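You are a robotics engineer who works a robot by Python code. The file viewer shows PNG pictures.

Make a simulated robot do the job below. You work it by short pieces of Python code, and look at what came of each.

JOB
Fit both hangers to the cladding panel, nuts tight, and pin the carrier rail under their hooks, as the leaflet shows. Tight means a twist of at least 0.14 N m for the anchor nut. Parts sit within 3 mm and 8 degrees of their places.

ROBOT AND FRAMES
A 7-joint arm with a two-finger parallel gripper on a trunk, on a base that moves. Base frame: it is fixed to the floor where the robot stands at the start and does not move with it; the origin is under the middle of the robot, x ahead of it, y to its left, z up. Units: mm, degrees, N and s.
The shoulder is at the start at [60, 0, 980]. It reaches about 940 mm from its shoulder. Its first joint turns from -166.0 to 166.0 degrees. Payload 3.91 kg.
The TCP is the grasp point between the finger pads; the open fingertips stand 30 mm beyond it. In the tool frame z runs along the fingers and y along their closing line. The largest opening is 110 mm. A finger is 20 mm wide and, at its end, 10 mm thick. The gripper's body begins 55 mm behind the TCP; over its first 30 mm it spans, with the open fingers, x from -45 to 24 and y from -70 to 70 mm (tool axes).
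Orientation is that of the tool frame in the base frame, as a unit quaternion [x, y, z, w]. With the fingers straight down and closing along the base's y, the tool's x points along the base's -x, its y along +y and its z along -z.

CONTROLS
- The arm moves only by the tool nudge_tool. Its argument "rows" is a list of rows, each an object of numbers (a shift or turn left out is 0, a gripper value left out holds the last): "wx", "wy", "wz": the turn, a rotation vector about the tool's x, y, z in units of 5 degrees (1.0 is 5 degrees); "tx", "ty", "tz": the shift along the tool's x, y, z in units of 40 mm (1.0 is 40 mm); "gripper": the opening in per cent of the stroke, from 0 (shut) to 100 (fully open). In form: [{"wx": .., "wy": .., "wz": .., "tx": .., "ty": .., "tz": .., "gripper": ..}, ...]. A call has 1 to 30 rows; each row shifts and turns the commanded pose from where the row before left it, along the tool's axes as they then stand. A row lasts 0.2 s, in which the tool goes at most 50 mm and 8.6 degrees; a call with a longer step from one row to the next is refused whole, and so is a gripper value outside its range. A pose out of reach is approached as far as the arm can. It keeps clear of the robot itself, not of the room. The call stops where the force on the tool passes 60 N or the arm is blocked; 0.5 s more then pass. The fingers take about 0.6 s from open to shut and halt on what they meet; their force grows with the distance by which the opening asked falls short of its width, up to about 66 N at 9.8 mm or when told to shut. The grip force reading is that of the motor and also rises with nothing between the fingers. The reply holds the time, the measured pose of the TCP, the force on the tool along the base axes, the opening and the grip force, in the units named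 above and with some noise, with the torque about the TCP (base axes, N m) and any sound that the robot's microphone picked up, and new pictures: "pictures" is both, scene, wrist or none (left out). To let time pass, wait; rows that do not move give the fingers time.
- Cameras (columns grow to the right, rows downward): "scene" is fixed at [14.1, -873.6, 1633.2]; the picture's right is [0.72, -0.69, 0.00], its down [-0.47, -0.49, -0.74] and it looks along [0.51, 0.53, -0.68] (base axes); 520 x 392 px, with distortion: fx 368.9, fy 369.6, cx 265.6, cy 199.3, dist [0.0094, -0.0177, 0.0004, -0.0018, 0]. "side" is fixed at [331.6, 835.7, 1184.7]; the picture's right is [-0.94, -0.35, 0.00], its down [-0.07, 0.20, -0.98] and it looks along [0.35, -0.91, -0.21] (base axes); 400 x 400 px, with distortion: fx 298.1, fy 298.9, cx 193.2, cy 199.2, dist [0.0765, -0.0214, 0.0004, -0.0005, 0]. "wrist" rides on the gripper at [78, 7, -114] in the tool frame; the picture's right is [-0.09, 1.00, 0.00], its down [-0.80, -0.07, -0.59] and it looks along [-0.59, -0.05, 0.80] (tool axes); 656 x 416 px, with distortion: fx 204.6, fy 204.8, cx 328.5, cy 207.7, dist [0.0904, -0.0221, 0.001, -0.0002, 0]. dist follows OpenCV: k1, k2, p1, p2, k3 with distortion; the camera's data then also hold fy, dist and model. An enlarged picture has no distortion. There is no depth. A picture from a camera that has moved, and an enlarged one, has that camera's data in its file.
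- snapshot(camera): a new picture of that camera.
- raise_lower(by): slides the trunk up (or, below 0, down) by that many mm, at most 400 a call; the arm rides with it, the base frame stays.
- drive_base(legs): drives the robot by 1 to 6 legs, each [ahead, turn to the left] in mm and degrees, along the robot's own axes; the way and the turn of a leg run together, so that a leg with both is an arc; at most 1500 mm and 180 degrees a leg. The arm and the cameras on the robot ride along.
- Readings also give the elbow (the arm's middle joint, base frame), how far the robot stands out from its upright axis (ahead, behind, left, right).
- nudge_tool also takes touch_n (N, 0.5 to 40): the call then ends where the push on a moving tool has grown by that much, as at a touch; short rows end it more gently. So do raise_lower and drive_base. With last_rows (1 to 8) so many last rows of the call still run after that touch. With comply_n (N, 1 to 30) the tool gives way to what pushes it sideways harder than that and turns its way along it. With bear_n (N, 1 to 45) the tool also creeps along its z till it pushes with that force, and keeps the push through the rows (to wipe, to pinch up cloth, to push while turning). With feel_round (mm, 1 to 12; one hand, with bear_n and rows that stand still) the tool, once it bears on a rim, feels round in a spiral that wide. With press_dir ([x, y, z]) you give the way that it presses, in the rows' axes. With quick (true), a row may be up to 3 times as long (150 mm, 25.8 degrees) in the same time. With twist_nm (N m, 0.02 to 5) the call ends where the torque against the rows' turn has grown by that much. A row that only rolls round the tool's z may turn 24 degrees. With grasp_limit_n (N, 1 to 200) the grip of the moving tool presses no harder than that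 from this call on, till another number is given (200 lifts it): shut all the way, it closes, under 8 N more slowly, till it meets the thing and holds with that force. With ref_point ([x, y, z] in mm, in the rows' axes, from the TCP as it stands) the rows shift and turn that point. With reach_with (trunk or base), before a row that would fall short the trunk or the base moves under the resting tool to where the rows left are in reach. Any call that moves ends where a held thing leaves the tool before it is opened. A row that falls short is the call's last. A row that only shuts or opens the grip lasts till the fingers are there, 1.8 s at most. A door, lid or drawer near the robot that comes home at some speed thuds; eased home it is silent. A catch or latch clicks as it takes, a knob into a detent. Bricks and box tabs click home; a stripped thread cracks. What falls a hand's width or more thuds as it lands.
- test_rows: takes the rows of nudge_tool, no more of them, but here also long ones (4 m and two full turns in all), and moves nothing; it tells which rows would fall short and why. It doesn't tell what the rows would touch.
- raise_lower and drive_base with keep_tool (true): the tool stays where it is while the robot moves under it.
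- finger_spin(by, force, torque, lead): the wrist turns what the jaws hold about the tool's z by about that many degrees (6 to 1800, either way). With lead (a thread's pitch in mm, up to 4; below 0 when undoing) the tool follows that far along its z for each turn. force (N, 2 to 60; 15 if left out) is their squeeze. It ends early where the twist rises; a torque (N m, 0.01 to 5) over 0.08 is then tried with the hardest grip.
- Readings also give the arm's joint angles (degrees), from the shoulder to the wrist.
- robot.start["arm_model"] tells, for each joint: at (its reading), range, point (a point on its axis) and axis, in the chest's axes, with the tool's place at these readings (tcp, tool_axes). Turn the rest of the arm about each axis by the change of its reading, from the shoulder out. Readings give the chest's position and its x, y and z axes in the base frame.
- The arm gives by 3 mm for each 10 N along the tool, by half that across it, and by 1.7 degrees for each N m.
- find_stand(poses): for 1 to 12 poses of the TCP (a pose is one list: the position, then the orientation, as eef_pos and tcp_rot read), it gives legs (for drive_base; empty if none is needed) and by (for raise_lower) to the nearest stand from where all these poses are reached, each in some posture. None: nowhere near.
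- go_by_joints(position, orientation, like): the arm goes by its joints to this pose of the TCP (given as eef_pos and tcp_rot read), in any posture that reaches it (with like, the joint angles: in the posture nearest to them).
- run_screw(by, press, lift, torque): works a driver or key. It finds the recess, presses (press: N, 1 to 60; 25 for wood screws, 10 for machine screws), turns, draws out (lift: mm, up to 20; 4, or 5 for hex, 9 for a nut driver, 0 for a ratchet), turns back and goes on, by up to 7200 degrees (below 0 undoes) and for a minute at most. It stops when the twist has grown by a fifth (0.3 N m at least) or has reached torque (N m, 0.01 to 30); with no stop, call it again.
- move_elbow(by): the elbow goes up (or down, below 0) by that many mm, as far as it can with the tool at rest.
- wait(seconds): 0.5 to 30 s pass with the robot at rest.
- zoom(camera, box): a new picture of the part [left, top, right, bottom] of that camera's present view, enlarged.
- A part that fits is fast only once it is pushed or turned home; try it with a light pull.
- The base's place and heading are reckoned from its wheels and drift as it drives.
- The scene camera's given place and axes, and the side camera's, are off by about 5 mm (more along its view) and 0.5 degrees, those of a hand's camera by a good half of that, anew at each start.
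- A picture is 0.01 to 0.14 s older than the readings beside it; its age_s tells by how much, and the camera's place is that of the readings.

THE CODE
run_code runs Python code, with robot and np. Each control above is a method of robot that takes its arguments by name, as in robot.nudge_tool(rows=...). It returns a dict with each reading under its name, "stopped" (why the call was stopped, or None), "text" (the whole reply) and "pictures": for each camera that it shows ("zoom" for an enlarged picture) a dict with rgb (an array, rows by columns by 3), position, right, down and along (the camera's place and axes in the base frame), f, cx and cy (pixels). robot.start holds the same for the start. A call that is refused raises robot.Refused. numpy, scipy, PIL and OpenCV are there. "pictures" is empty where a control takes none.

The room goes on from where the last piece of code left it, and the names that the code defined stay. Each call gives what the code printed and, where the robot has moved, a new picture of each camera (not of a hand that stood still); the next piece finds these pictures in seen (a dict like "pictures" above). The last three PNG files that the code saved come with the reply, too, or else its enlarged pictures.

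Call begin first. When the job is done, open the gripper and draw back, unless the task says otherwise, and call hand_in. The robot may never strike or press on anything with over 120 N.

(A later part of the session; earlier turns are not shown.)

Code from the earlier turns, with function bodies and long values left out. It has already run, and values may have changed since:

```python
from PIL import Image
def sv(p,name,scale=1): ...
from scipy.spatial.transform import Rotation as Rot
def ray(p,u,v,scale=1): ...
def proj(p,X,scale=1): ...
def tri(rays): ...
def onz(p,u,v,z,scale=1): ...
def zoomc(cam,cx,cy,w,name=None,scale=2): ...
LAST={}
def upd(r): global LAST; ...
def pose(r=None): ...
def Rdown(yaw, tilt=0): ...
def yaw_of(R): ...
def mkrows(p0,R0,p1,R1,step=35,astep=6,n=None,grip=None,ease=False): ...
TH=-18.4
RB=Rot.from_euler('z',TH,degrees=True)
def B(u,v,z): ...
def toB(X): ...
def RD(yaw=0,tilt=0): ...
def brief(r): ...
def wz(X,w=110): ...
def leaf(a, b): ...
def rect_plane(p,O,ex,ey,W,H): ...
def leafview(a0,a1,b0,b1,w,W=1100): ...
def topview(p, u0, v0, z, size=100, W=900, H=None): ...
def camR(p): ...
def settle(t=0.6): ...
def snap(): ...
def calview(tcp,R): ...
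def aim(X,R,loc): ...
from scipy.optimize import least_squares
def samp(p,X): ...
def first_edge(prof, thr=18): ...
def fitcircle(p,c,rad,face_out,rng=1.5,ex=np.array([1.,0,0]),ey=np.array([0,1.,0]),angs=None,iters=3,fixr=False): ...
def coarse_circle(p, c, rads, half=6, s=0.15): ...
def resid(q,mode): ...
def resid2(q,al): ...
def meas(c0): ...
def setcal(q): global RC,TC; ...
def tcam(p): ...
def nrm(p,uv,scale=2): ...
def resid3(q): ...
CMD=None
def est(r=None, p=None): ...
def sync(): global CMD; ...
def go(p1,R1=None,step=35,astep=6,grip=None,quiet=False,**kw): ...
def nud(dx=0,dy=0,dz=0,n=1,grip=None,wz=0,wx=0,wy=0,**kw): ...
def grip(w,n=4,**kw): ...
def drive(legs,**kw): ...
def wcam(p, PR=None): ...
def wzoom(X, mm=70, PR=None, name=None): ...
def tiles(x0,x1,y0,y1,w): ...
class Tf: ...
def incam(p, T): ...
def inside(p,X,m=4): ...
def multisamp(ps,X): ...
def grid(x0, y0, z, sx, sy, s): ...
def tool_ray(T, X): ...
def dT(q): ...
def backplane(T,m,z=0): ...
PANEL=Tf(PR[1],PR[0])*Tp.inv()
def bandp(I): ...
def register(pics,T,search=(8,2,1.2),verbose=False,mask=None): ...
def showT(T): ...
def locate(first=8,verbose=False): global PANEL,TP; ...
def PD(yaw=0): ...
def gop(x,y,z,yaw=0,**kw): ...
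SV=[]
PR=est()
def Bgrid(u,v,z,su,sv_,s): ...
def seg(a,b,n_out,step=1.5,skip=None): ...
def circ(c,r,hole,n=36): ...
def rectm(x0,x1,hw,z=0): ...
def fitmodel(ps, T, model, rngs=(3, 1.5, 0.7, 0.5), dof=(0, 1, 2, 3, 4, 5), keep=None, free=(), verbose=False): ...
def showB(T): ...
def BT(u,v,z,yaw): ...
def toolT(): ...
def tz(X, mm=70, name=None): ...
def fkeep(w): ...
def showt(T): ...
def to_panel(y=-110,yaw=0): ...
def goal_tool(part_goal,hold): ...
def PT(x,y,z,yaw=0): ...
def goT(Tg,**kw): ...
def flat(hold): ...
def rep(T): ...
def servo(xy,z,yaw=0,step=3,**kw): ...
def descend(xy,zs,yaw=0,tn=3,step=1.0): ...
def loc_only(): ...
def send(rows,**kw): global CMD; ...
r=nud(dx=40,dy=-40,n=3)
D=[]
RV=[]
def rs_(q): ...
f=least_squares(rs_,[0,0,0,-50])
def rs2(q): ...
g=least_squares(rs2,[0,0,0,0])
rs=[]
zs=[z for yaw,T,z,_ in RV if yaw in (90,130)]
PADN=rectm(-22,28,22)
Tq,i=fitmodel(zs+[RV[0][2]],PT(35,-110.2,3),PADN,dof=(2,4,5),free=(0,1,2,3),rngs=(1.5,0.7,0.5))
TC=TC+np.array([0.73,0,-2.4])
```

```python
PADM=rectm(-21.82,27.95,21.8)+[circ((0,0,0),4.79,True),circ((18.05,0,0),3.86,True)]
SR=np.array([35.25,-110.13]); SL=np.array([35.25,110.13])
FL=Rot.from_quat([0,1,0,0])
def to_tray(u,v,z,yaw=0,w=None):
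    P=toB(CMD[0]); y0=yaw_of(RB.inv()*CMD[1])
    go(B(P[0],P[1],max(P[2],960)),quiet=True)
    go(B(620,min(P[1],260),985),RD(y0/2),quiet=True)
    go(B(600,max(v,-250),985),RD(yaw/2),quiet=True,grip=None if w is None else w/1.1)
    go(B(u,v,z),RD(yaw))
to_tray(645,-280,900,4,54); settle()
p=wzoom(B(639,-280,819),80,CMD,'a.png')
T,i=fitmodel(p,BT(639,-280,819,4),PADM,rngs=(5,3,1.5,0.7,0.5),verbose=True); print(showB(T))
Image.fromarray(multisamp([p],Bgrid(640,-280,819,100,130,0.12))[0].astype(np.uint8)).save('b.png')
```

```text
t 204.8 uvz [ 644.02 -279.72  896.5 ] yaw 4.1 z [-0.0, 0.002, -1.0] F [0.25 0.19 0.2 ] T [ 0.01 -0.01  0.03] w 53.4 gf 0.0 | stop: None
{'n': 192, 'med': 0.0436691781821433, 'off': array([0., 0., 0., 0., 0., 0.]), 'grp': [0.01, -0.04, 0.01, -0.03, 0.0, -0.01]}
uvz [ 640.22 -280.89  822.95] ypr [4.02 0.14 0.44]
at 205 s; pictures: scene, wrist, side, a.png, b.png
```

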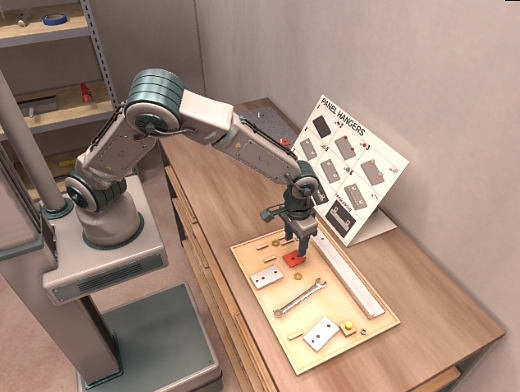

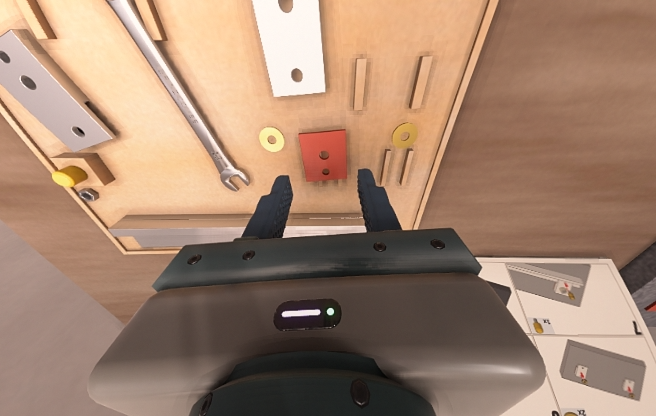

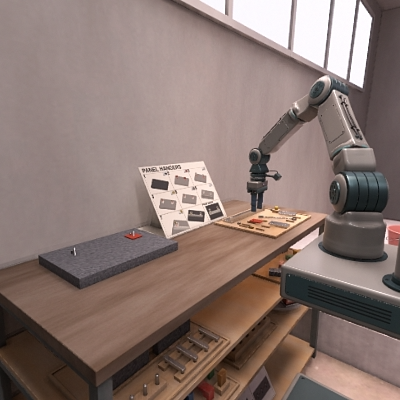

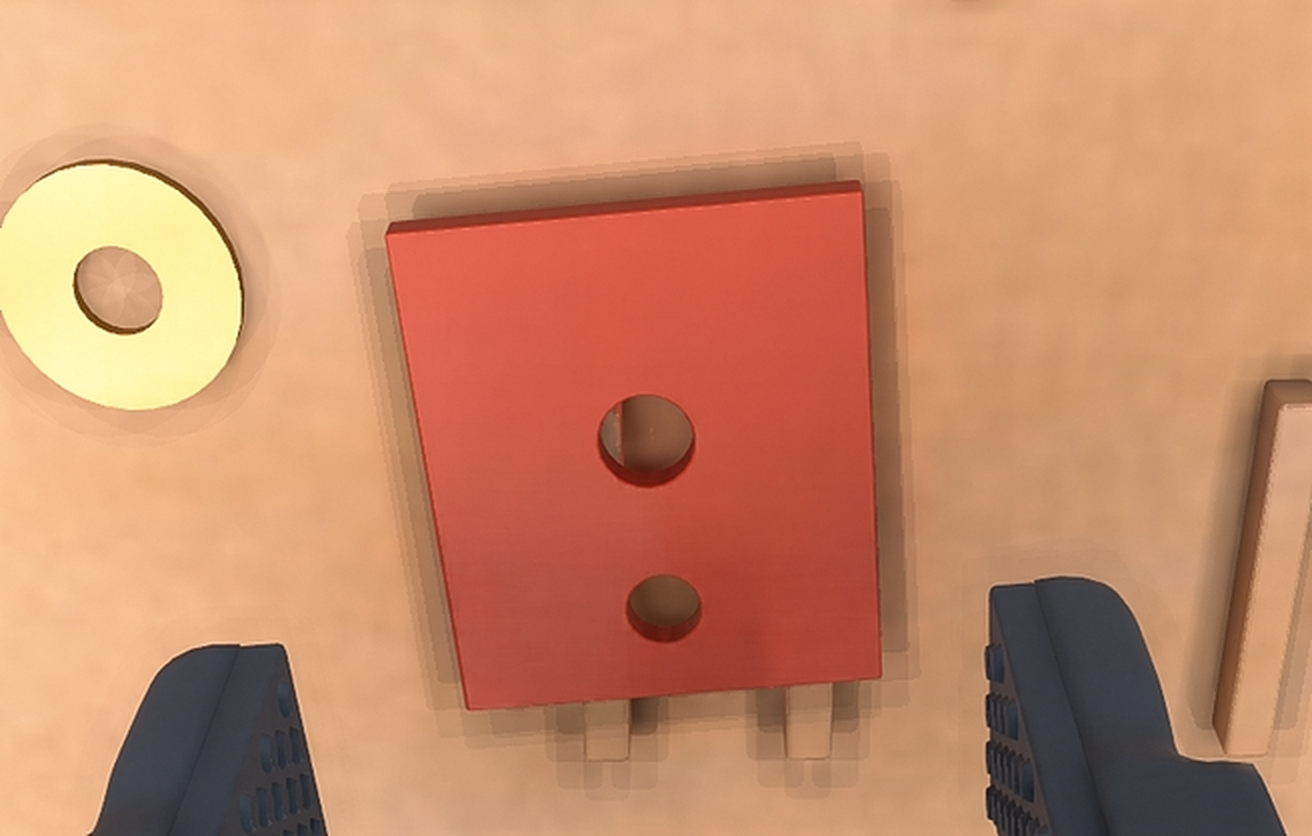

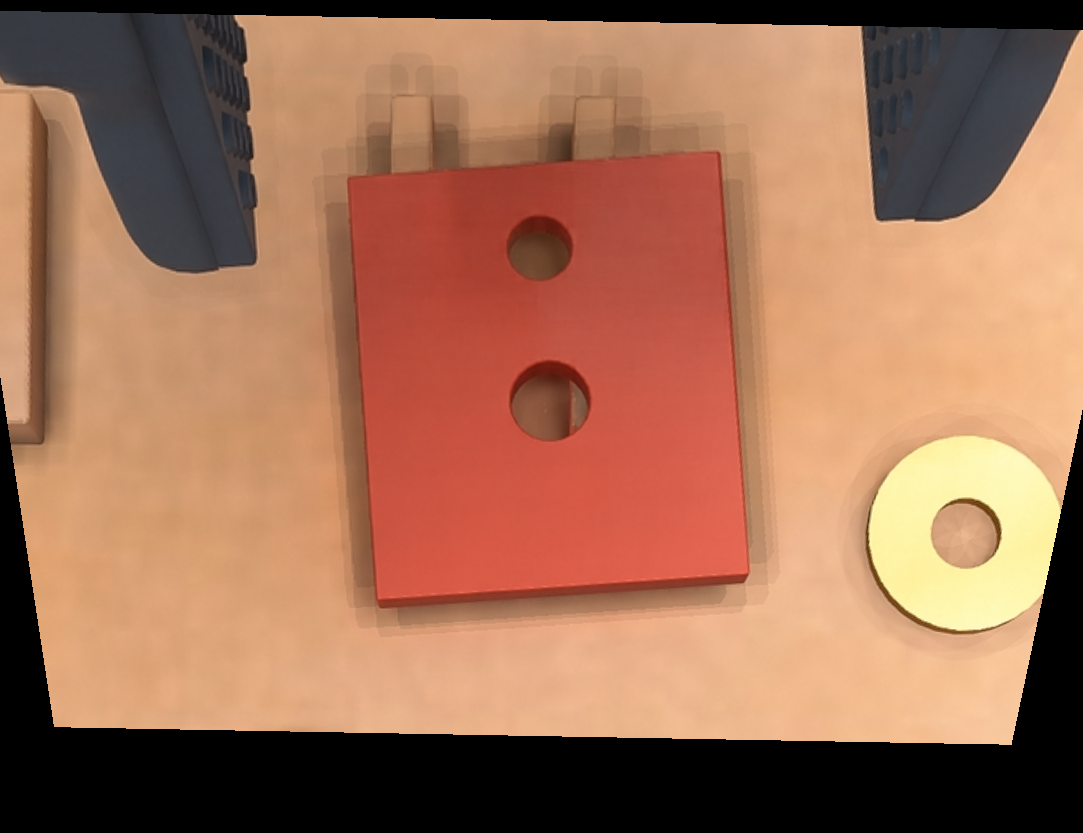

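```python
def approach(Tt,model,target,clear,w,mm=75,tn=None,dof=(0,1,2,3,4,5)):
    # Tt: part in the tool frame; bring it to target (+clear along z), keeping the tool upright
    for c in clear:
        W=toolT()*Tt
        yw=yaw_of(W.R*FL.inv()); Rg=Rdown(yw)
        kw={} if tn is None else dict(touch_n=tn)
        r=go(W.t-Rg.apply(np.array(target)+[0,0,c]),Rg,step=12 if c>3 else 3,quiet=True,**kw); settle(0.5)
        Tt=toolT().inv()*W; p=tz(Tt.t,mm); Tt,i=fitmodel(p,Tt,model,keep=fkeep(w),dof=dof); print(showt(Tt),'n',i['n'],'e %.3f'%i['med'],'Fz',LAST['mean force'][2])
        if r['stopped']: break
    return Tt
Tt=toolT().inv()*T; sync()
Tt=approach(Tt,PADM,(2,0,25.7),(15,4,0),53)
r=grip(0,n=6,grasp_limit_n=25); r=settle(); brief(r)
r=nud(dz=-5,n=3); r=nud(dz=-45,n=4); r=settle(); brief(r)
p=tz([2,0,27],70,'a.png'); HOLD,i=fitmodel(p,Tt,PADM,keep=fkeep(44)); print(showt(HOLD),i)
```

```text
xyz [ 3.63 -0.09 40.25] ypr [ 0.14 -0.1   0.39] n 192 e 0.042 Fz -0.19
xyz [ 1.72  0.55 29.15] ypr [ 0.2  -0.09  0.35] n 192 e 0.047 Fz 0.78
xyz [ 2.27 -0.11 25.78] ypr [ 0.2  -0.04  0.38] n 192 e 0.049 Fz -0.14
t 212.2 uvz [ 641.49 -280.35  847.2 ] yaw 4.5 z [-0.002, -0.0, -1.0] F [ 0.14 -0.17  0.46] T [ 0.03 -0.    0.  ] w 43.4 gf 19.1 | stop: None
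t 215.1 uvz [ 640.41 -279.65  896.6 ] yaw 4.5 z [-0.002, -0.0, -1.0] F [-0.03 -0.08 -0.32] T [-0.02  0.02  0.01] w 43.4 gf 19.7 | stop: None
xyz [ 2.26 -0.18 25.6 ] ypr [-0.55 -0.16 -0.27] {'n': 149, 'med': 0.053612023360667393, 'off': array([0., 0., 0., 0., 0., 0.]), 'grp': [-0.01, -0.01, 0.01, -0.01, -0.05, 0.04]}
at 215 s; pictures: scene, wrist, side, a.png
```

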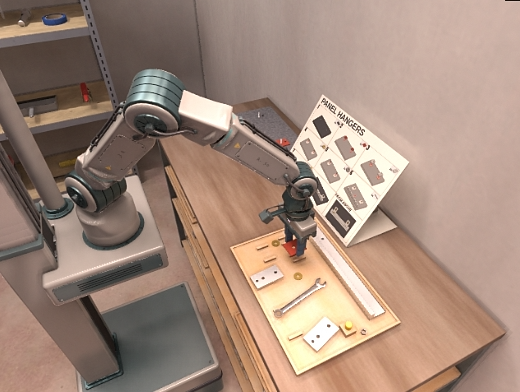

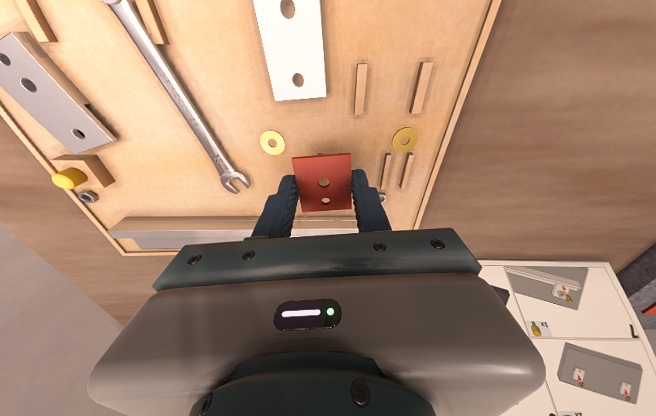

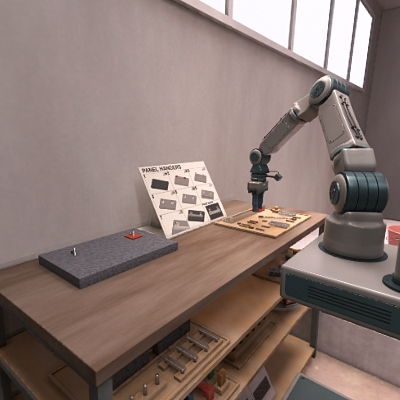

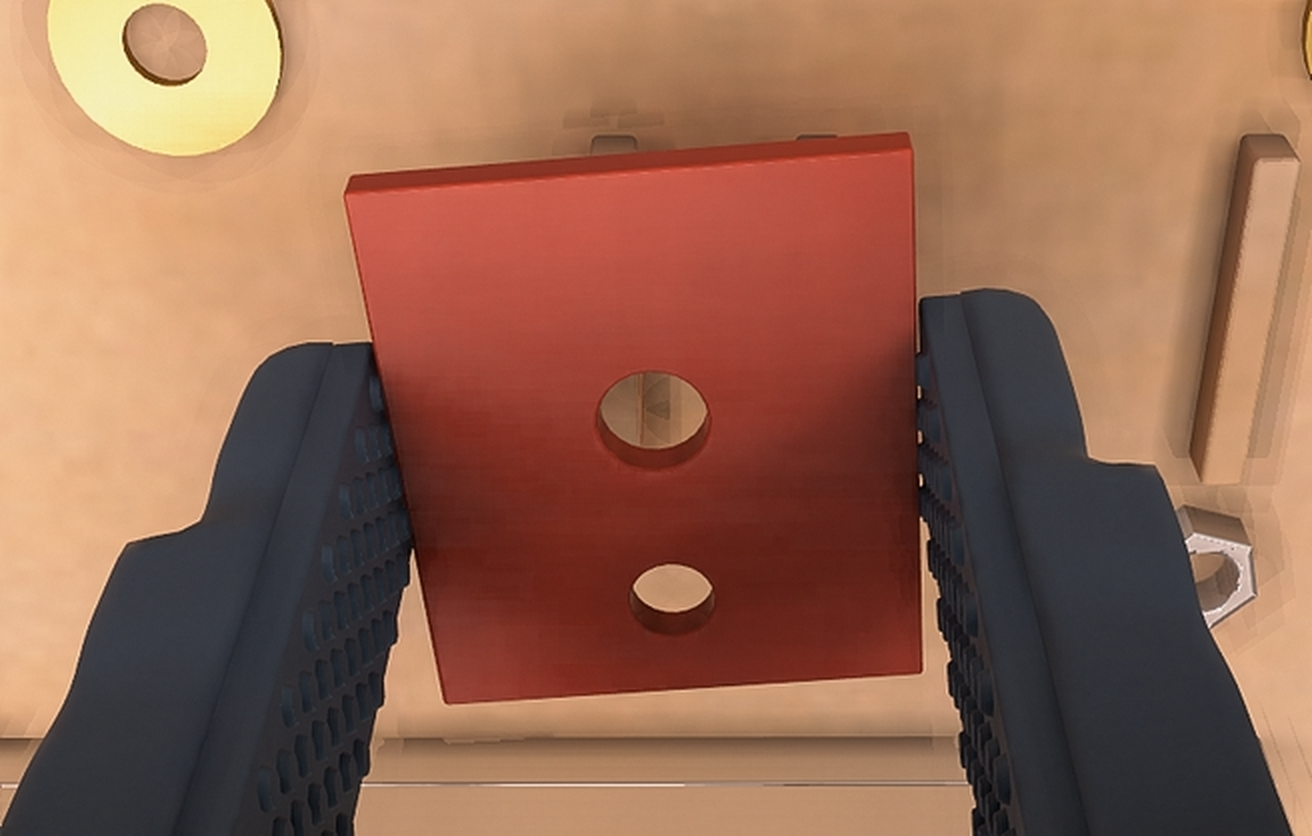

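```python
def basepose():
    c=LAST['chest position']; a=LAST['chest axes']
    h=np.degrees(np.arctan2(a[0][1],a[0][0]))-TH
    return toB(c)[:2],h
print(basepose())
def tuck():
    (u,v),h=basepose(); P=toB(CMD[0])
    go(B(P[0],P[1],max(P[2],985)),quiet=True)
    go(B(u+450,np.clip(P[1],v-150,v+150),1000),RD(0),quiet=True)
    go(B(u+440,v,1000),RD(0),quiet=True)
tuck()
r=drive([[-115,0],[0,90]]); print(r['text'],basepose())
```

```text
(array([155.8 ,  -0.76]), np.float64(-0.08205811176038225))
base [36.78  1.59] 90.5 None
time: 223.8
eef_pos: [171.1, 409.2, 997.0]
tcp_rot: [-0.587, 0.809, -0.001, 0.003]
wrist_force: [-0.7, -0.3, 0.1]
wrist_torque: [0.01, 0.0, 0.0]
grip_width: 43.4
finger_force: 20.4
joint angles: [41.4, 12.3, 46.6, 122.7, -12.0, 49.2, 12.4]
elbow: [132.5, 123.0, 1401.1]
trunk travel left (down, up): [-482.0, 128.0]
robot x, y, heading: [35.4, -10.1, 72.1]
stands out: [495.0, 259.0, 258.0, 258.0]
chest position: [37.5, -14.1, 1037.9]
chest axes: [[0.3096, 0.9509, 0.0], [-0.9509, 0.3096, -0.0002], [-0.0002, 0.0001, 1.0]] (array([40.03, -1.54]), np.float64(90.3654610412207))
at 224 s; pictures: scene, wrist, side
```

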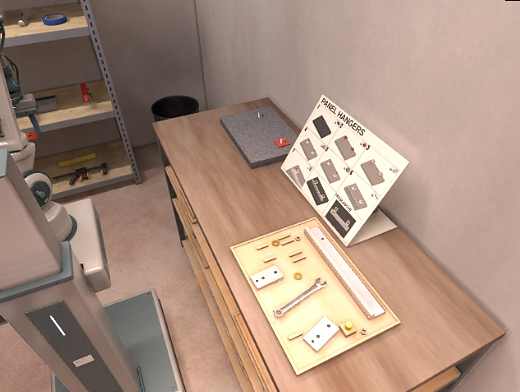

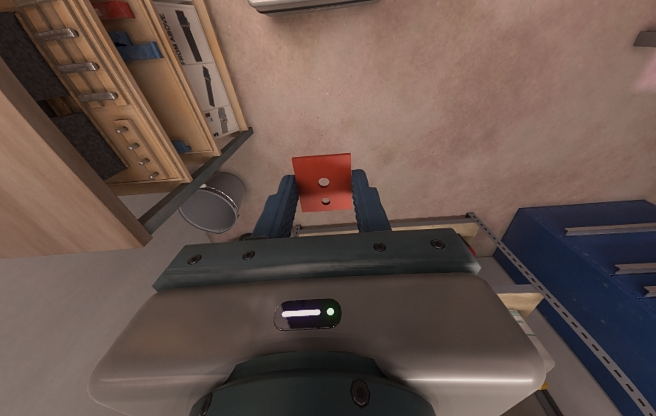

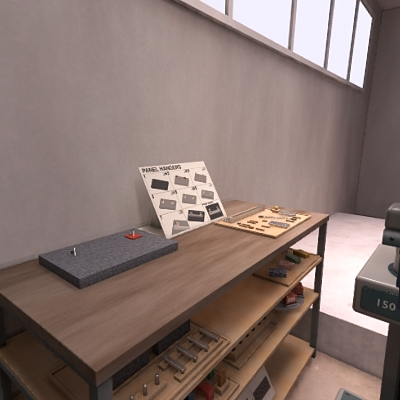

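```python
p=wcam(snap()); print(toB(onz(p,635,40,0)),toB(onz(p,520,208,0)),toB(onz(p,470,214,0)))
(u,v),h=basepose()
drive([[240-v,0],[0,-h]]); (u,v),h=basepose(); print(u,v,h)
drive([[157-u,-h]]); print(basepose())
def drive_to(vg,ug=157):
    tuck(); (u,v),h=basepose()
    s=1 if vg>v else -1
    drive([[42-u,0],[0,90*s-h]]); (u,v),h=basepose()
    drive([[abs(vg-v),0],[0,-h]]); (u,v),h=basepose()
    assert u<100 and abs(h)<4
    drive([[ug-u,-h]]); print('stand',basepose())
go(B(700,400,985),RD(0),quiet=True)
gop(20,105,120); sync(); T=locate(12)
p=incam(snap(),T); uv=proj(p,[40,110,20])[0]; z=incam(zoomc('wrist',uv[0],uv[1],109.4,'a.png'),T)
print(LAST['joint angles'])
```

```text
[-1193.91   445.15     0.  ] [-1124.    1275.53     0.  ] [-840.81 1303.31    0.  ]
base [ 37.27 243.09] -2.2 None
39.35844637220108 239.67668367858934 -1.794581487098725
base [157.56 239.16] -0.1 None
(array([155.67, 239.16]), np.float64(-0.009582278719431514))
t 233.8 uvz [864.14 443.33 949.  ] yaw -1.6 z [0.0, -0.002, -1.0] F [0.  0.  0.7] T [-0.03 -0.02 -0.02] w 43.4 gf 19.9 | stop: None
tool in panel: pos [ 27.27 101.86 119.33] yaw 0.16 z-axis [ 3.14 -1.4 ] mrad n 512 e 0.012 | corr [ 6.28 -3.03 -1.46]
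[-3.9, 59.3, 34.3, 51.4, -30.0, 76.4, 32.6]
at 234 s; pictures: scene, wrist, side, a.png
```

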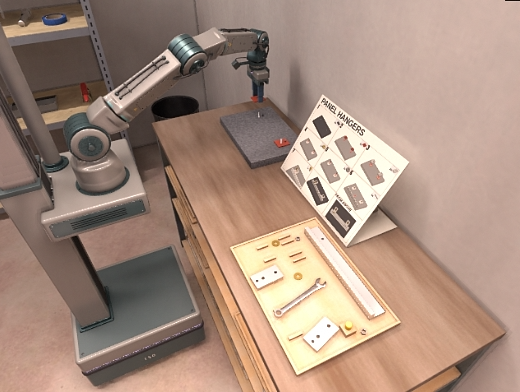

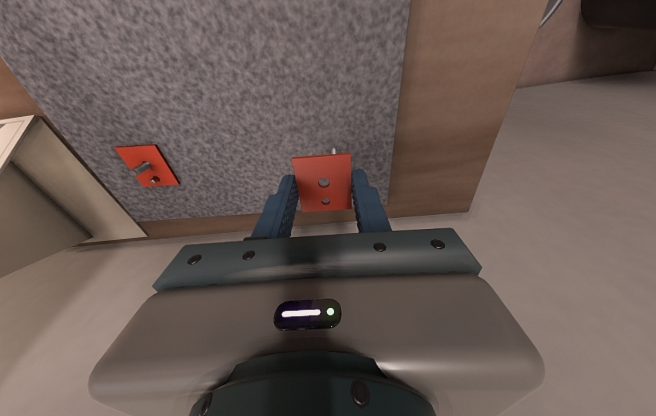

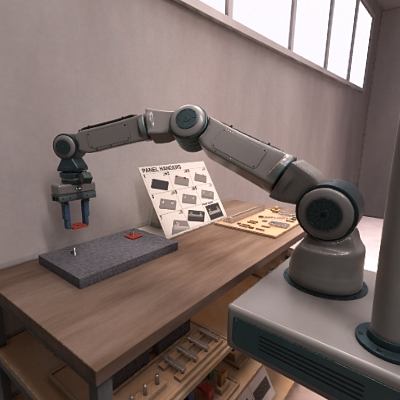

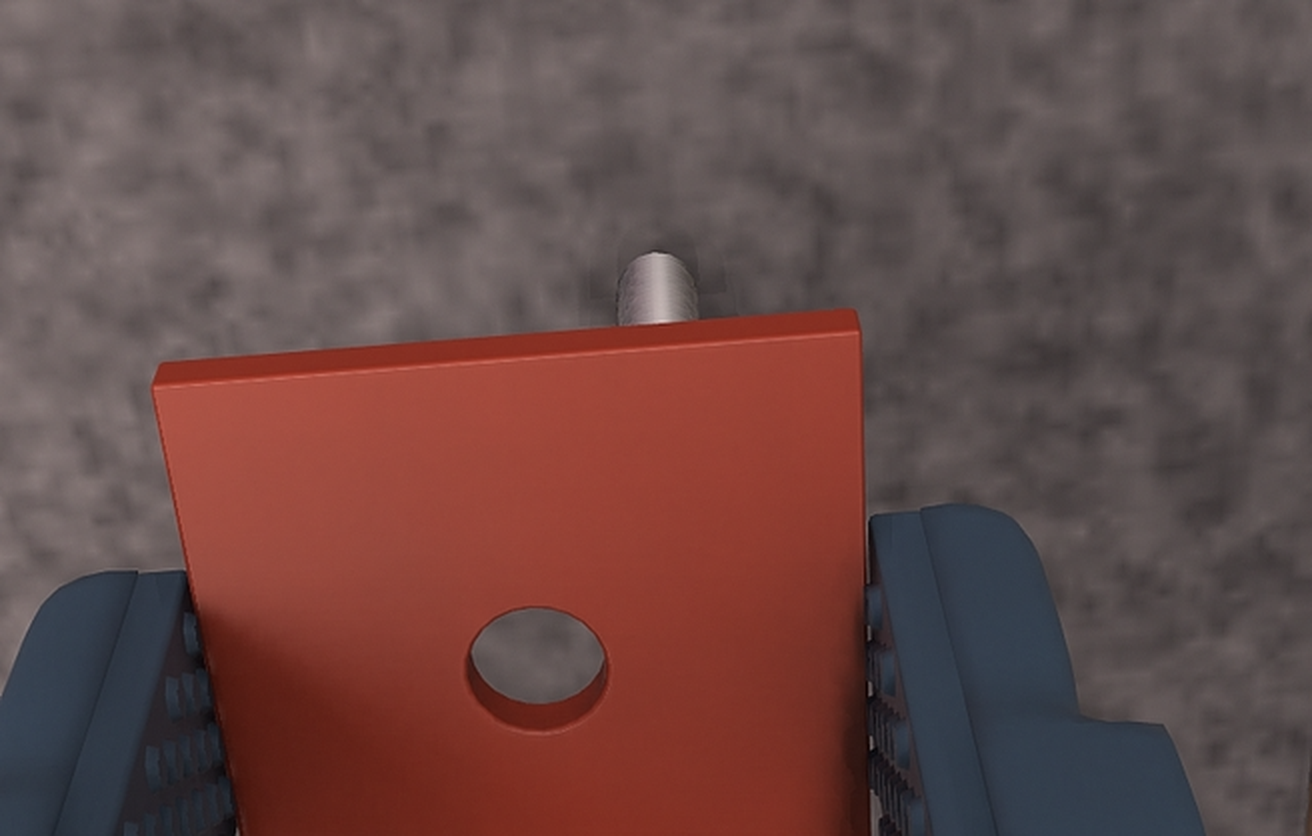

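```python
print('panel now',toB(PANEL.t),(RB.inv()*PANEL.R).as_euler('ZYX',degrees=True))
rs=[]
for x,y,z,yw in [(30,60,100,0),(30,100,130,-70),(25,120,130,70)]:
    gop(x,y,z,yw,quiet=True,step=25,astep=8); T=loc_only()
    p=incam(snap(),T); uv=proj(p,[40,110,20])[0]; z=incam(zoomc('wrist',uv[0],uv[1],109.4),T)
    try:
        c,r_,e=fitcircle(z,[35.3,110.1,25.55],2.98,False,rng=1.0); print(c,r_,e)
    except Exception as ex: print('fail')
p=tz([2,0,27],70); HOLD,i=fitmodel(p,HOLD,PADM,keep=fkeep(44)); print(showt(HOLD),i); HOLD=flat(HOLD)
gop(30,110,100,0,quiet=True,astep=8); locate()
for c in (20,9,4,1.2): Q=servo(SL,25.5+4+c,step=8 if c>10 else 3)
p=tz([2,0,27],70,'a.png')
```

```text
panel now [832.74 342.33 829.55] [-1.88  0.16 -0.04]
[ 35.38 110.54  25.55] 2.9750431596736355 0.019426244056555353
[ 35.51 110.49  25.55] 2.9887819420796844 0.016704335728303876
[ 35.35 110.48  25.55] 2.976593331351821 0.020034560771892806
xyz [ 2.7  -0.04 24.8 ] ypr [-0.6   0.39 -0.57] {'n': 149, 'med': 0.054821648067287086, 'off': array([0., 0., 0., 0., 0., 0.]), 'grp': [-0.27, -0.01, 0.06, 0.0, -0.01, 0.02]}
tool in panel: pos [ 28.03 109.55  98.49] yaw -0.18 z-axis [1.36 1.94] mrad n 435 e 0.012 | corr [-1.97 -0.45 -1.51]
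tool in panel: pos [ 38.14 110.03  74.16] yaw 0.32 z-axis [0.34 1.12] mrad n 326 e 0.010 | corr [ 0.19 -0.18 -0.14]
   part in panel [ 35.45 109.99  49.36] yaw -0.27 F [-0.06  0.21  0.01]
tool in panel: pos [ 37.39 109.98  63.2 ] yaw 0.82 z-axis [0.32 1.18] mrad n 292 e 0.010 | corr [-0.56 -0.22 -0.1 ]
   part in panel [ 34.7  109.93  38.4 ] yaw 0.22 F [-0.07 -0.34 -0.17]
tool in panel: pos [ 38.69 110.15  58.66] yaw 0.82 z-axis [0.21 1.08] mrad n 278 e 0.010 | corr [ 0.75 -0.05  0.36]
   part in panel [ 36.   110.09  33.86] yaw 0.23 F [-0.03 -0.37 -0.41]
tool in panel: pos [ 38.   110.85  55.59] yaw 0.31 z-axis [0.34 0.83] mrad n 268 e 0.011 | corr [0.05 0.65 0.09]
   part in panel [ 35.31 110.81  30.79] yaw -0.28 F [-0.41 -0.2  -0.34]
at 251 s; pictures: scene, wrist, side, a.png
```

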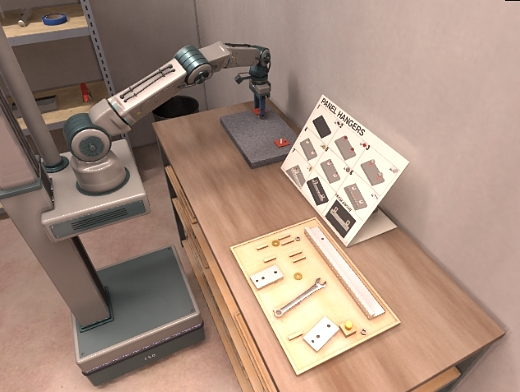

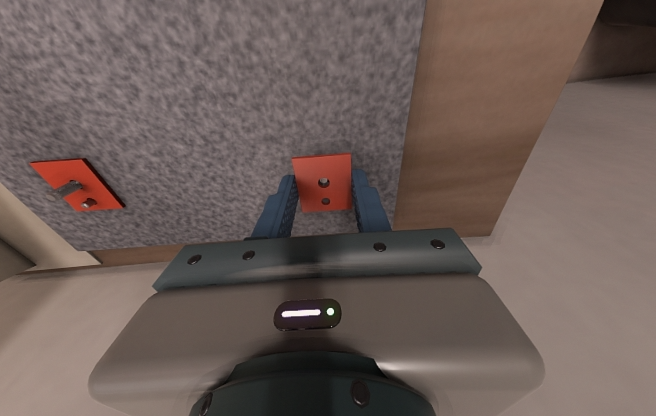

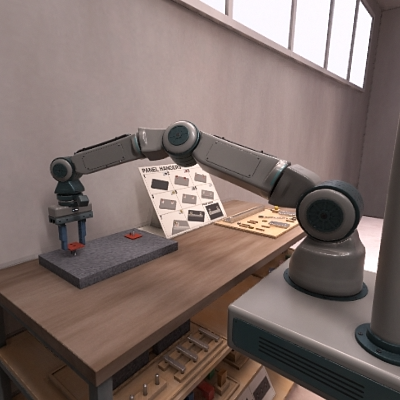

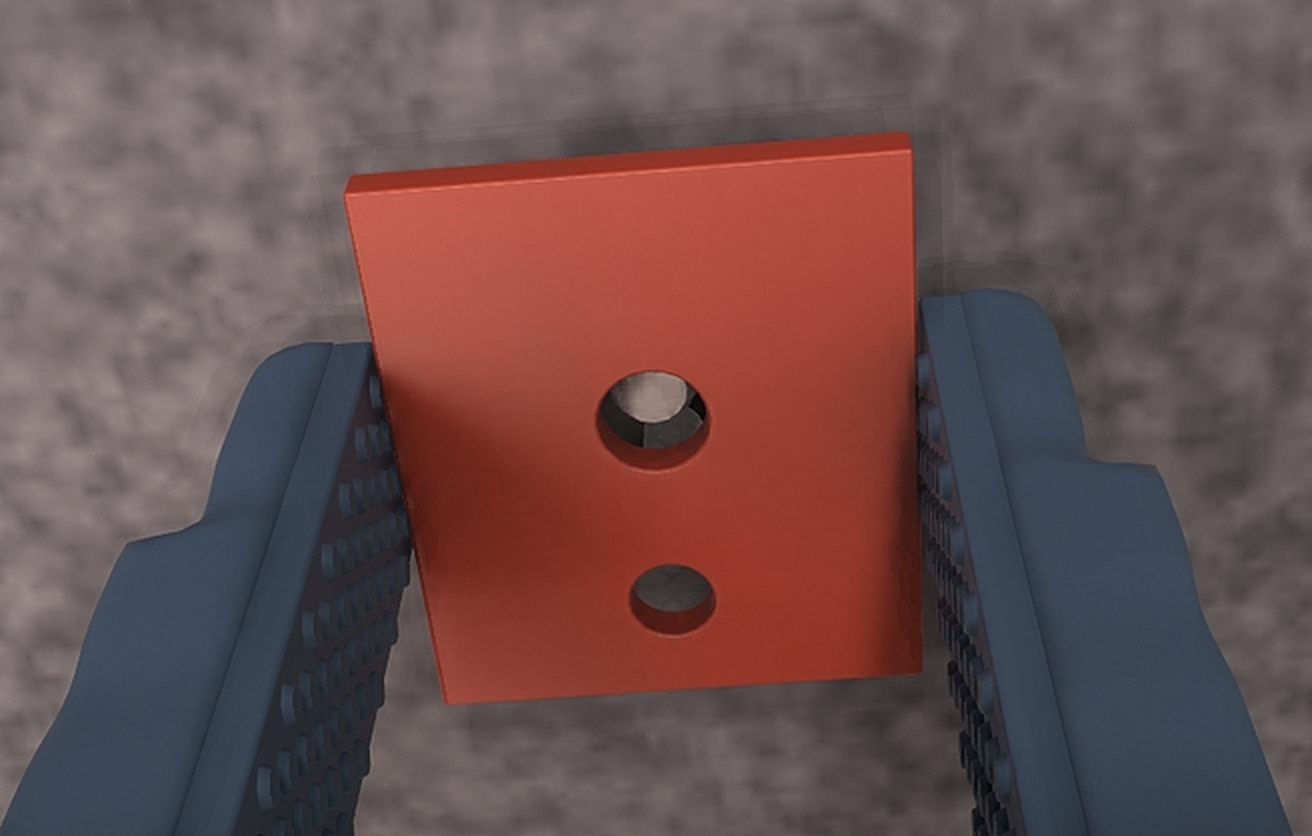

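```python
SL=np.array([35.4,110.5])
HOLD=Tf(HOLD.R,[2.3,-0.15,25.6])
Q=descend(SL,[26,21,17,12,7,2.5])
p=tz([2,0,27],70,'a.png')
if Q.t[2]<5:
    r=grip(54,n=5); r=nud(dz=-10,n=2); r=nud(dz=-50,n=3); locate()
    p=tz((TP.inv())([38,110,4]),70,'b.png')
```

```text
tool in panel: pos [ 37.1  110.11  51.33] yaw 0.65 z-axis [-1.64 -3.26] mrad n 260 e 0.010 | corr [-0.6  -0.56 -0.27]
   part in panel [ 34.76 109.85  25.73] yaw 0.05 F [ 0.12 -0.09 -0.2 ]
tool in panel: pos [ 37.56 110.86  46.88] yaw 0.65 z-axis [-1.57 -3.23] mrad n 246 e 0.010 | corr [-0.14  0.18  0.28]
   part in panel [ 35.22 110.6   21.28] yaw 0.06 F [ 0.29 -0.26 -0.33]
tool in panel: pos [ 38.12 110.32  42.47] yaw 0.67 z-axis [1.3  4.63] mrad n 229 e 0.009 | corr [ 0.42 -0.36 -0.13]
   part in panel [ 35.85 110.26  16.87] yaw 0.07 F [-0.    0.05  0.47]
tool in panel: pos [ 37.78 111.42  37.26] yaw 0.67 z-axis [-2.55 -3.66] mrad n 220 e 0.011 | corr [ 0.08  0.74 -0.34]
   part in panel [ 35.41 111.15  11.67] yaw 0.07 F [-0.03 -0.23 -0.1 ]
tool in panel: pos [ 37.01 111.26  32.29] yaw 0.63 z-axis [0.79 3.1 ] mrad n 201 e 0.010 | corr [-0.69  0.58 -0.31]
   part in panel [ 34.73 111.16   6.69] yaw 0.03 F [ 0.04 -0.8  -0.07]
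tool in panel: pos [ 37.64 111.05  29.94] yaw 0.19 z-axis [2.53 0.47] mrad n 193 e 0.010 | corr [-0.05  0.38  1.84]
   part in panel [ 35.41 110.91   4.33] yaw -0.40 F [0.12 0.22 2.51]
tool in panel: pos [ 38.65 110.66  89.25] yaw 0.20 z-axis [2.36 0.33] mrad n 361 e 0.010 | corr [ 1.16 -0.36 -0.69]
at 267 s; pictures: scene, wrist, side, a.png, b.png
```

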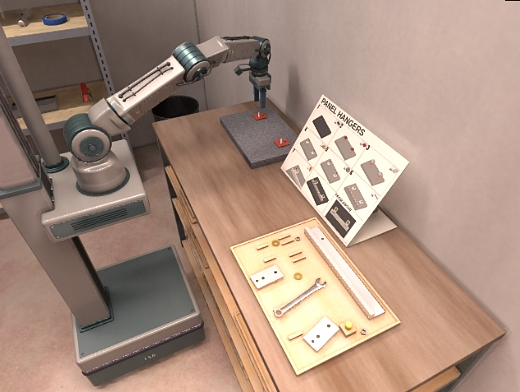

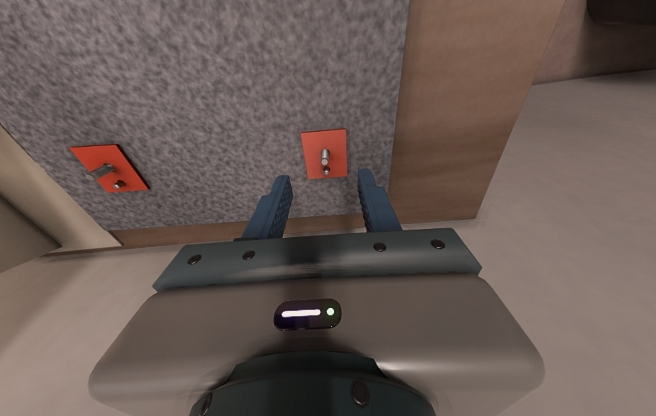

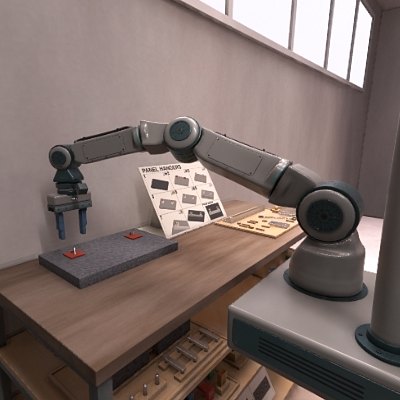

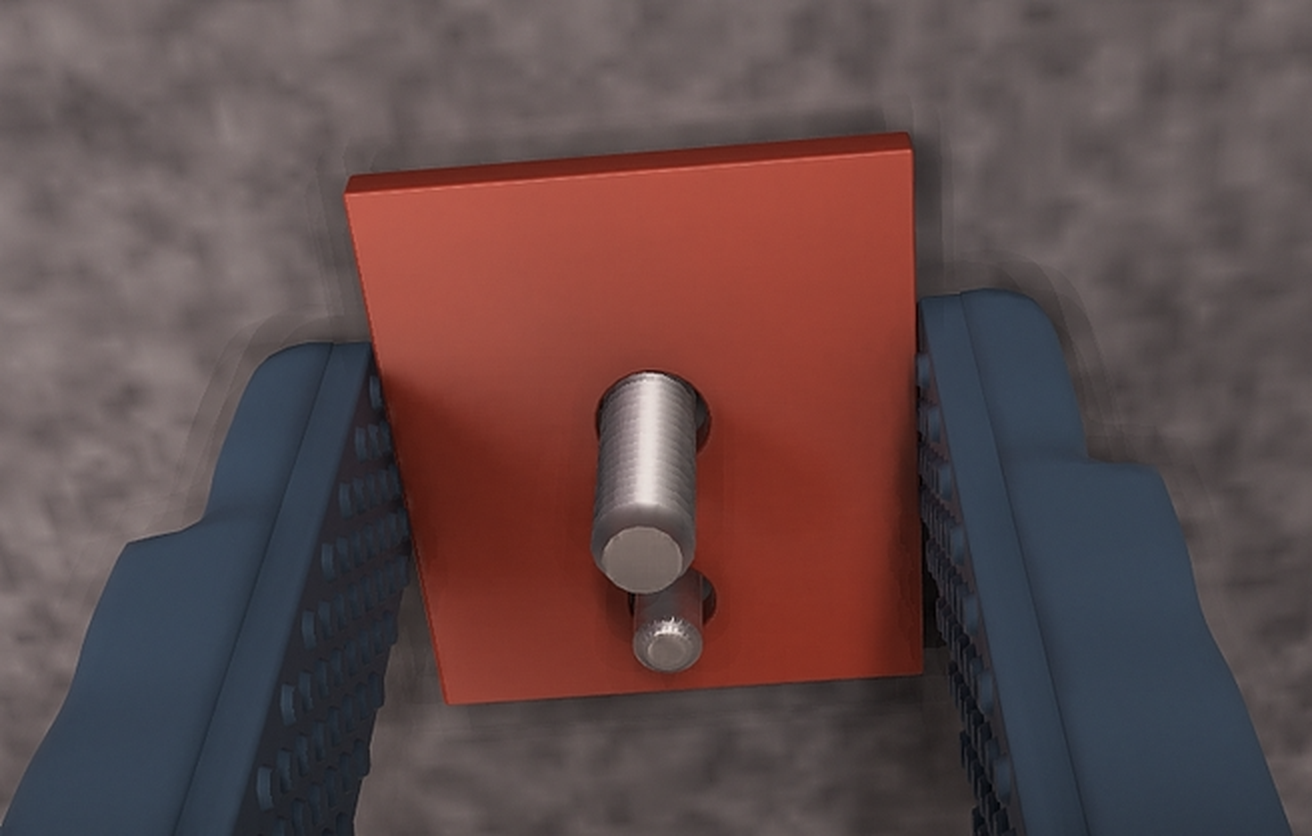

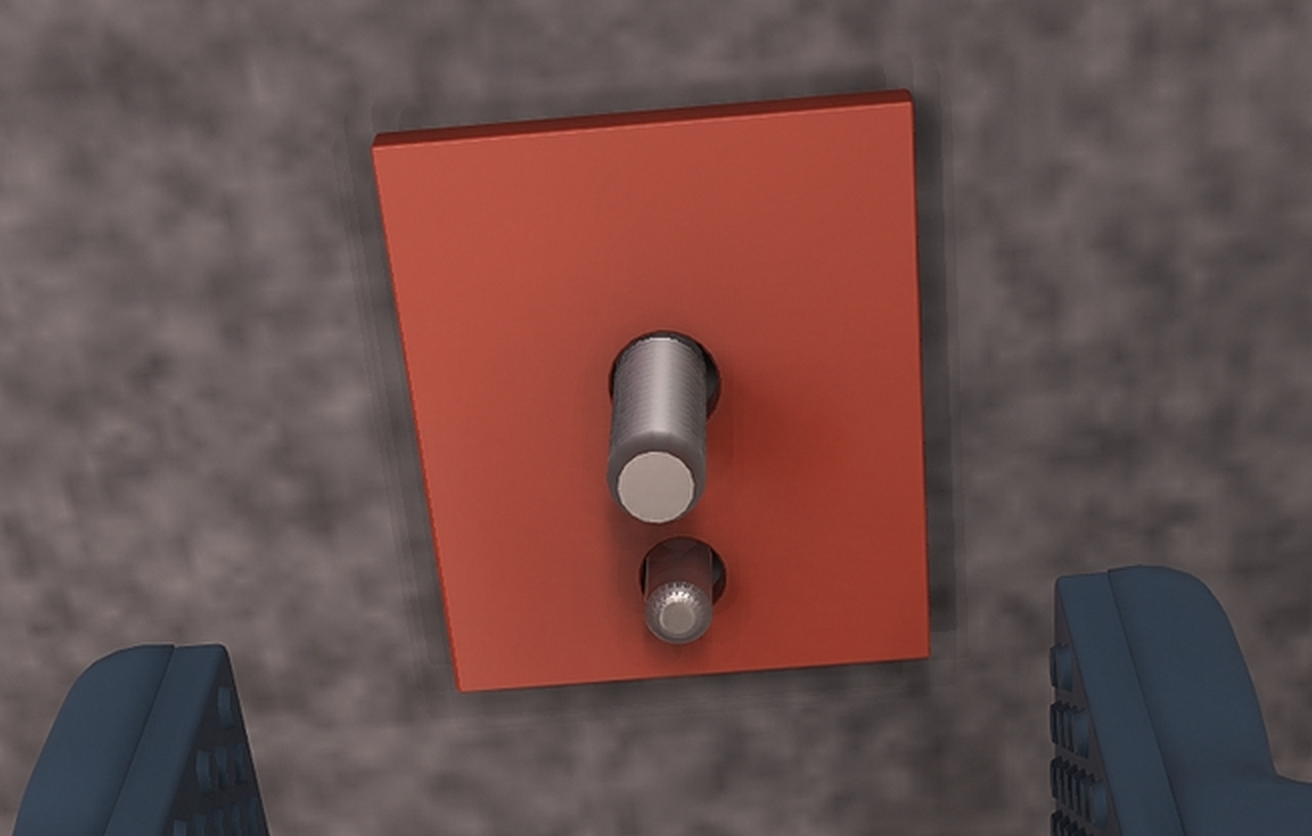

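```python
def goT(Tg,keepR=False,**kw):
    W=PANEL*Tg; R=W.R
    if keepR and (CMD[1].inv()*R).magnitude()<0.008: R=CMD[1]
    return go(W.t,R,**kw)
def step_to(xy,z,yaw=0,**kw):
    # bring the held part to this place; small turning errors are left alone
    G=goal_tool(PT(xy[0],xy[1],z,yaw),HOLD)
    if (TP.R.inv()*G.R).magnitude()<0.009:
        G=Tf(TP.R,np.array([xy[0],xy[1],z])-TP.R.apply(HOLD.t))
    return goT(G,quiet=True,**kw)
def servo(xy,z,yaw=0,step=3,**kw):
    r=step_to(xy,z,yaw,step=step,**kw); T=locate(4); return rep(T)
def descend(xy,zs,yaw=0,tn=3,step=1.0):
    for z in zs:
        r=step_to(xy,z,yaw,step=step,touch_n=tn); T=locate(4); Q=rep(T)
        if r['stopped']: break
    return Q
to_tray(570,-300,900,0,56); sync(); settle(); PR=est(); print(LAST['text'])
HA=[wzoom(B(545,-300,818),110,PR,'a.png')]
Image.fromarray(multisamp(HA,Bgrid(540,-300,818,120,120,0.125))[0].astype(np.uint8)).save('b.png')
for s in (1,-1):
    rows=mkrows(*CMD,B(540,-300,900),RD(92*s),n=8)+mkrows(B(540,-300,900),RD(92*s),B(520,-300,900),RD(2+180*s),n=8)
    print(s,robot.test_rows(rows=rows)['text'])
```

```text
time: 274.4
eef_pos: [439.0, -459.2, 894.2]
tcp_rot: [0.165, 0.986, 0.003, 0.001]
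wrist_force: [0.2, -0.6, 0.0]
wrist_torque: [-0.02, 0.01, -0.04]
grip_width: 55.7
finger_force: 0.1
joint angles: [72.2, 53.9, 28.2, 70.1, -25.2, 62.4, -41.6]
elbow: [290.6, -169.2, 1233.2]
joints allow a turn about the tool's z of: [250.0, -150.0]
trunk travel left (down, up): [-482.0, 128.0]
robot x, y, heading: [225.0, 177.2, -18.6]
stands out: [464.0, 255.0, 258.0, 592.0]
chest position: [222.8, 177.1, 1036.7]
chest axes: [[0.9484, -0.3171, 0.0], [0.3171, 0.9484, -0.0001], [0.0, 0.0, 1.0]]
Traceback (most recent call last):
  File "code41", line 18, in <module>
    to_tray(570,-300,900,0,56); sync(); settle(); PR=est(); print(LAST['text'])
    ~~~~~~~^^^^^^^^^^^^^^^^^^^
  File "code35", line 9, in to_tray
    go(B(u,v,z),RD(yaw))
    ~~^^^^^^^^^^^^^^^^^^
  File "code20", line 28, in go
    r=send(rows[i:i+30],**kw)
  File "code32", line 13, in send
    sync(); print(r['text']); raise RuntimeError('fell short by %s'%toB(Pm-P))
                              ^^^^^^^^^^^^^^^^^^^^^^^^^^^^^^^^^^^^^^^^^^^^^^^^
RuntimeError: fell short by [-8.5   2.85 -5.8 ]
at 274 s; pictures: scene, wrist, side
```

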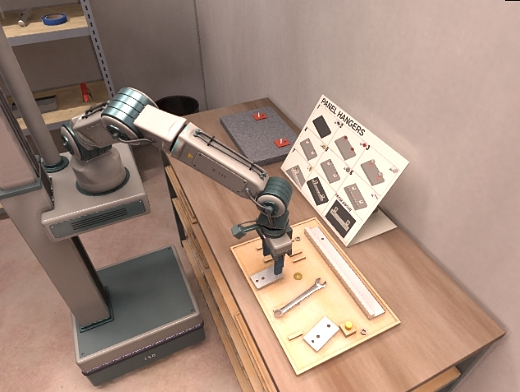

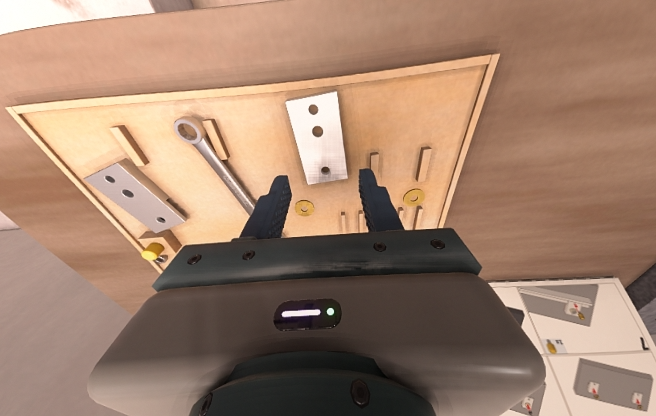

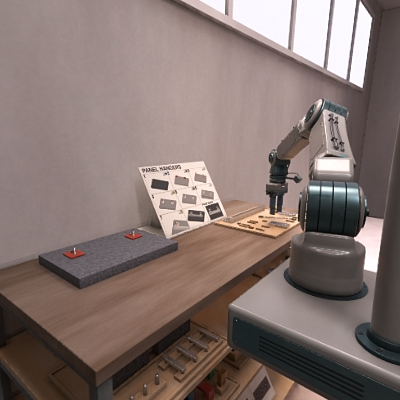

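```python
def lgo(p,R=None,**kw):
    sync(); r=go(p,R,quiet=True,**kw); sync(); return r
def to_tray(u,v,z,yaw=0,w=None):
    P=toB(CMD[0]); y0=yaw_of(RB.inv()*CMD[1])
    lgo(B(P[0],P[1],max(P[2],960)))
    lgo(B(620,min(P[1],260),985),RD(y0/2))
    lgo(B(600,max(v,-250),985),RD(yaw/2),grip=None if w is None else w/1.1)
    lgo(B(u,v,z),RD(yaw)); brief(LAST)
def to_panel(y=-110,yaw=0,x=25,z=125):
    P=toB(CMD[0]); y0=yaw_of(RB.inv()*CMD[1])
    lgo(B(P[0],P[1],985))
    lgo(B(600,max(P[1],-250),985),RD((yaw+y0)/2))
    g=toB(PANEL([0,y,0]))
    lgo(B(640,min(g[1],260),985),RD(yaw))
    lgo(PANEL([x,y,z]),PANEL.R*PD(yaw)); brief(LAST)
lgo(B(570,-300,900),RD(0)); settle(); PR=est()
HA=[wzoom(B(545,-300,818),110,PR,'a.png')]
Image.fromarray(multisamp(HA,Bgrid(540,-300,818,120,120,0.125))[0].astype(np.uint8)).save('b.png')
for s in (1,-1):
    rows=mkrows(*CMD,B(540,-300,900),RD(92*s),n=8)+mkrows(B(540,-300,900),RD(92*s),B(520,-300,900),RD(2+180*s),n=8)
    print(s,robot.test_rows(rows=rows)['text'])
```

```text
1 would fall short: row 14, 15, 16 (row 14: joint 7 at its end (1 is at the shoulder); short by 2.0 mm and 8.0 degrees; another posture of the arm reaches the last pose; with reach_with the robot looks for a place from which the rows are in reach)
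-1 every row is in reach
at 276 s; pictures: scene, wrist, side, a.png, b.png
```

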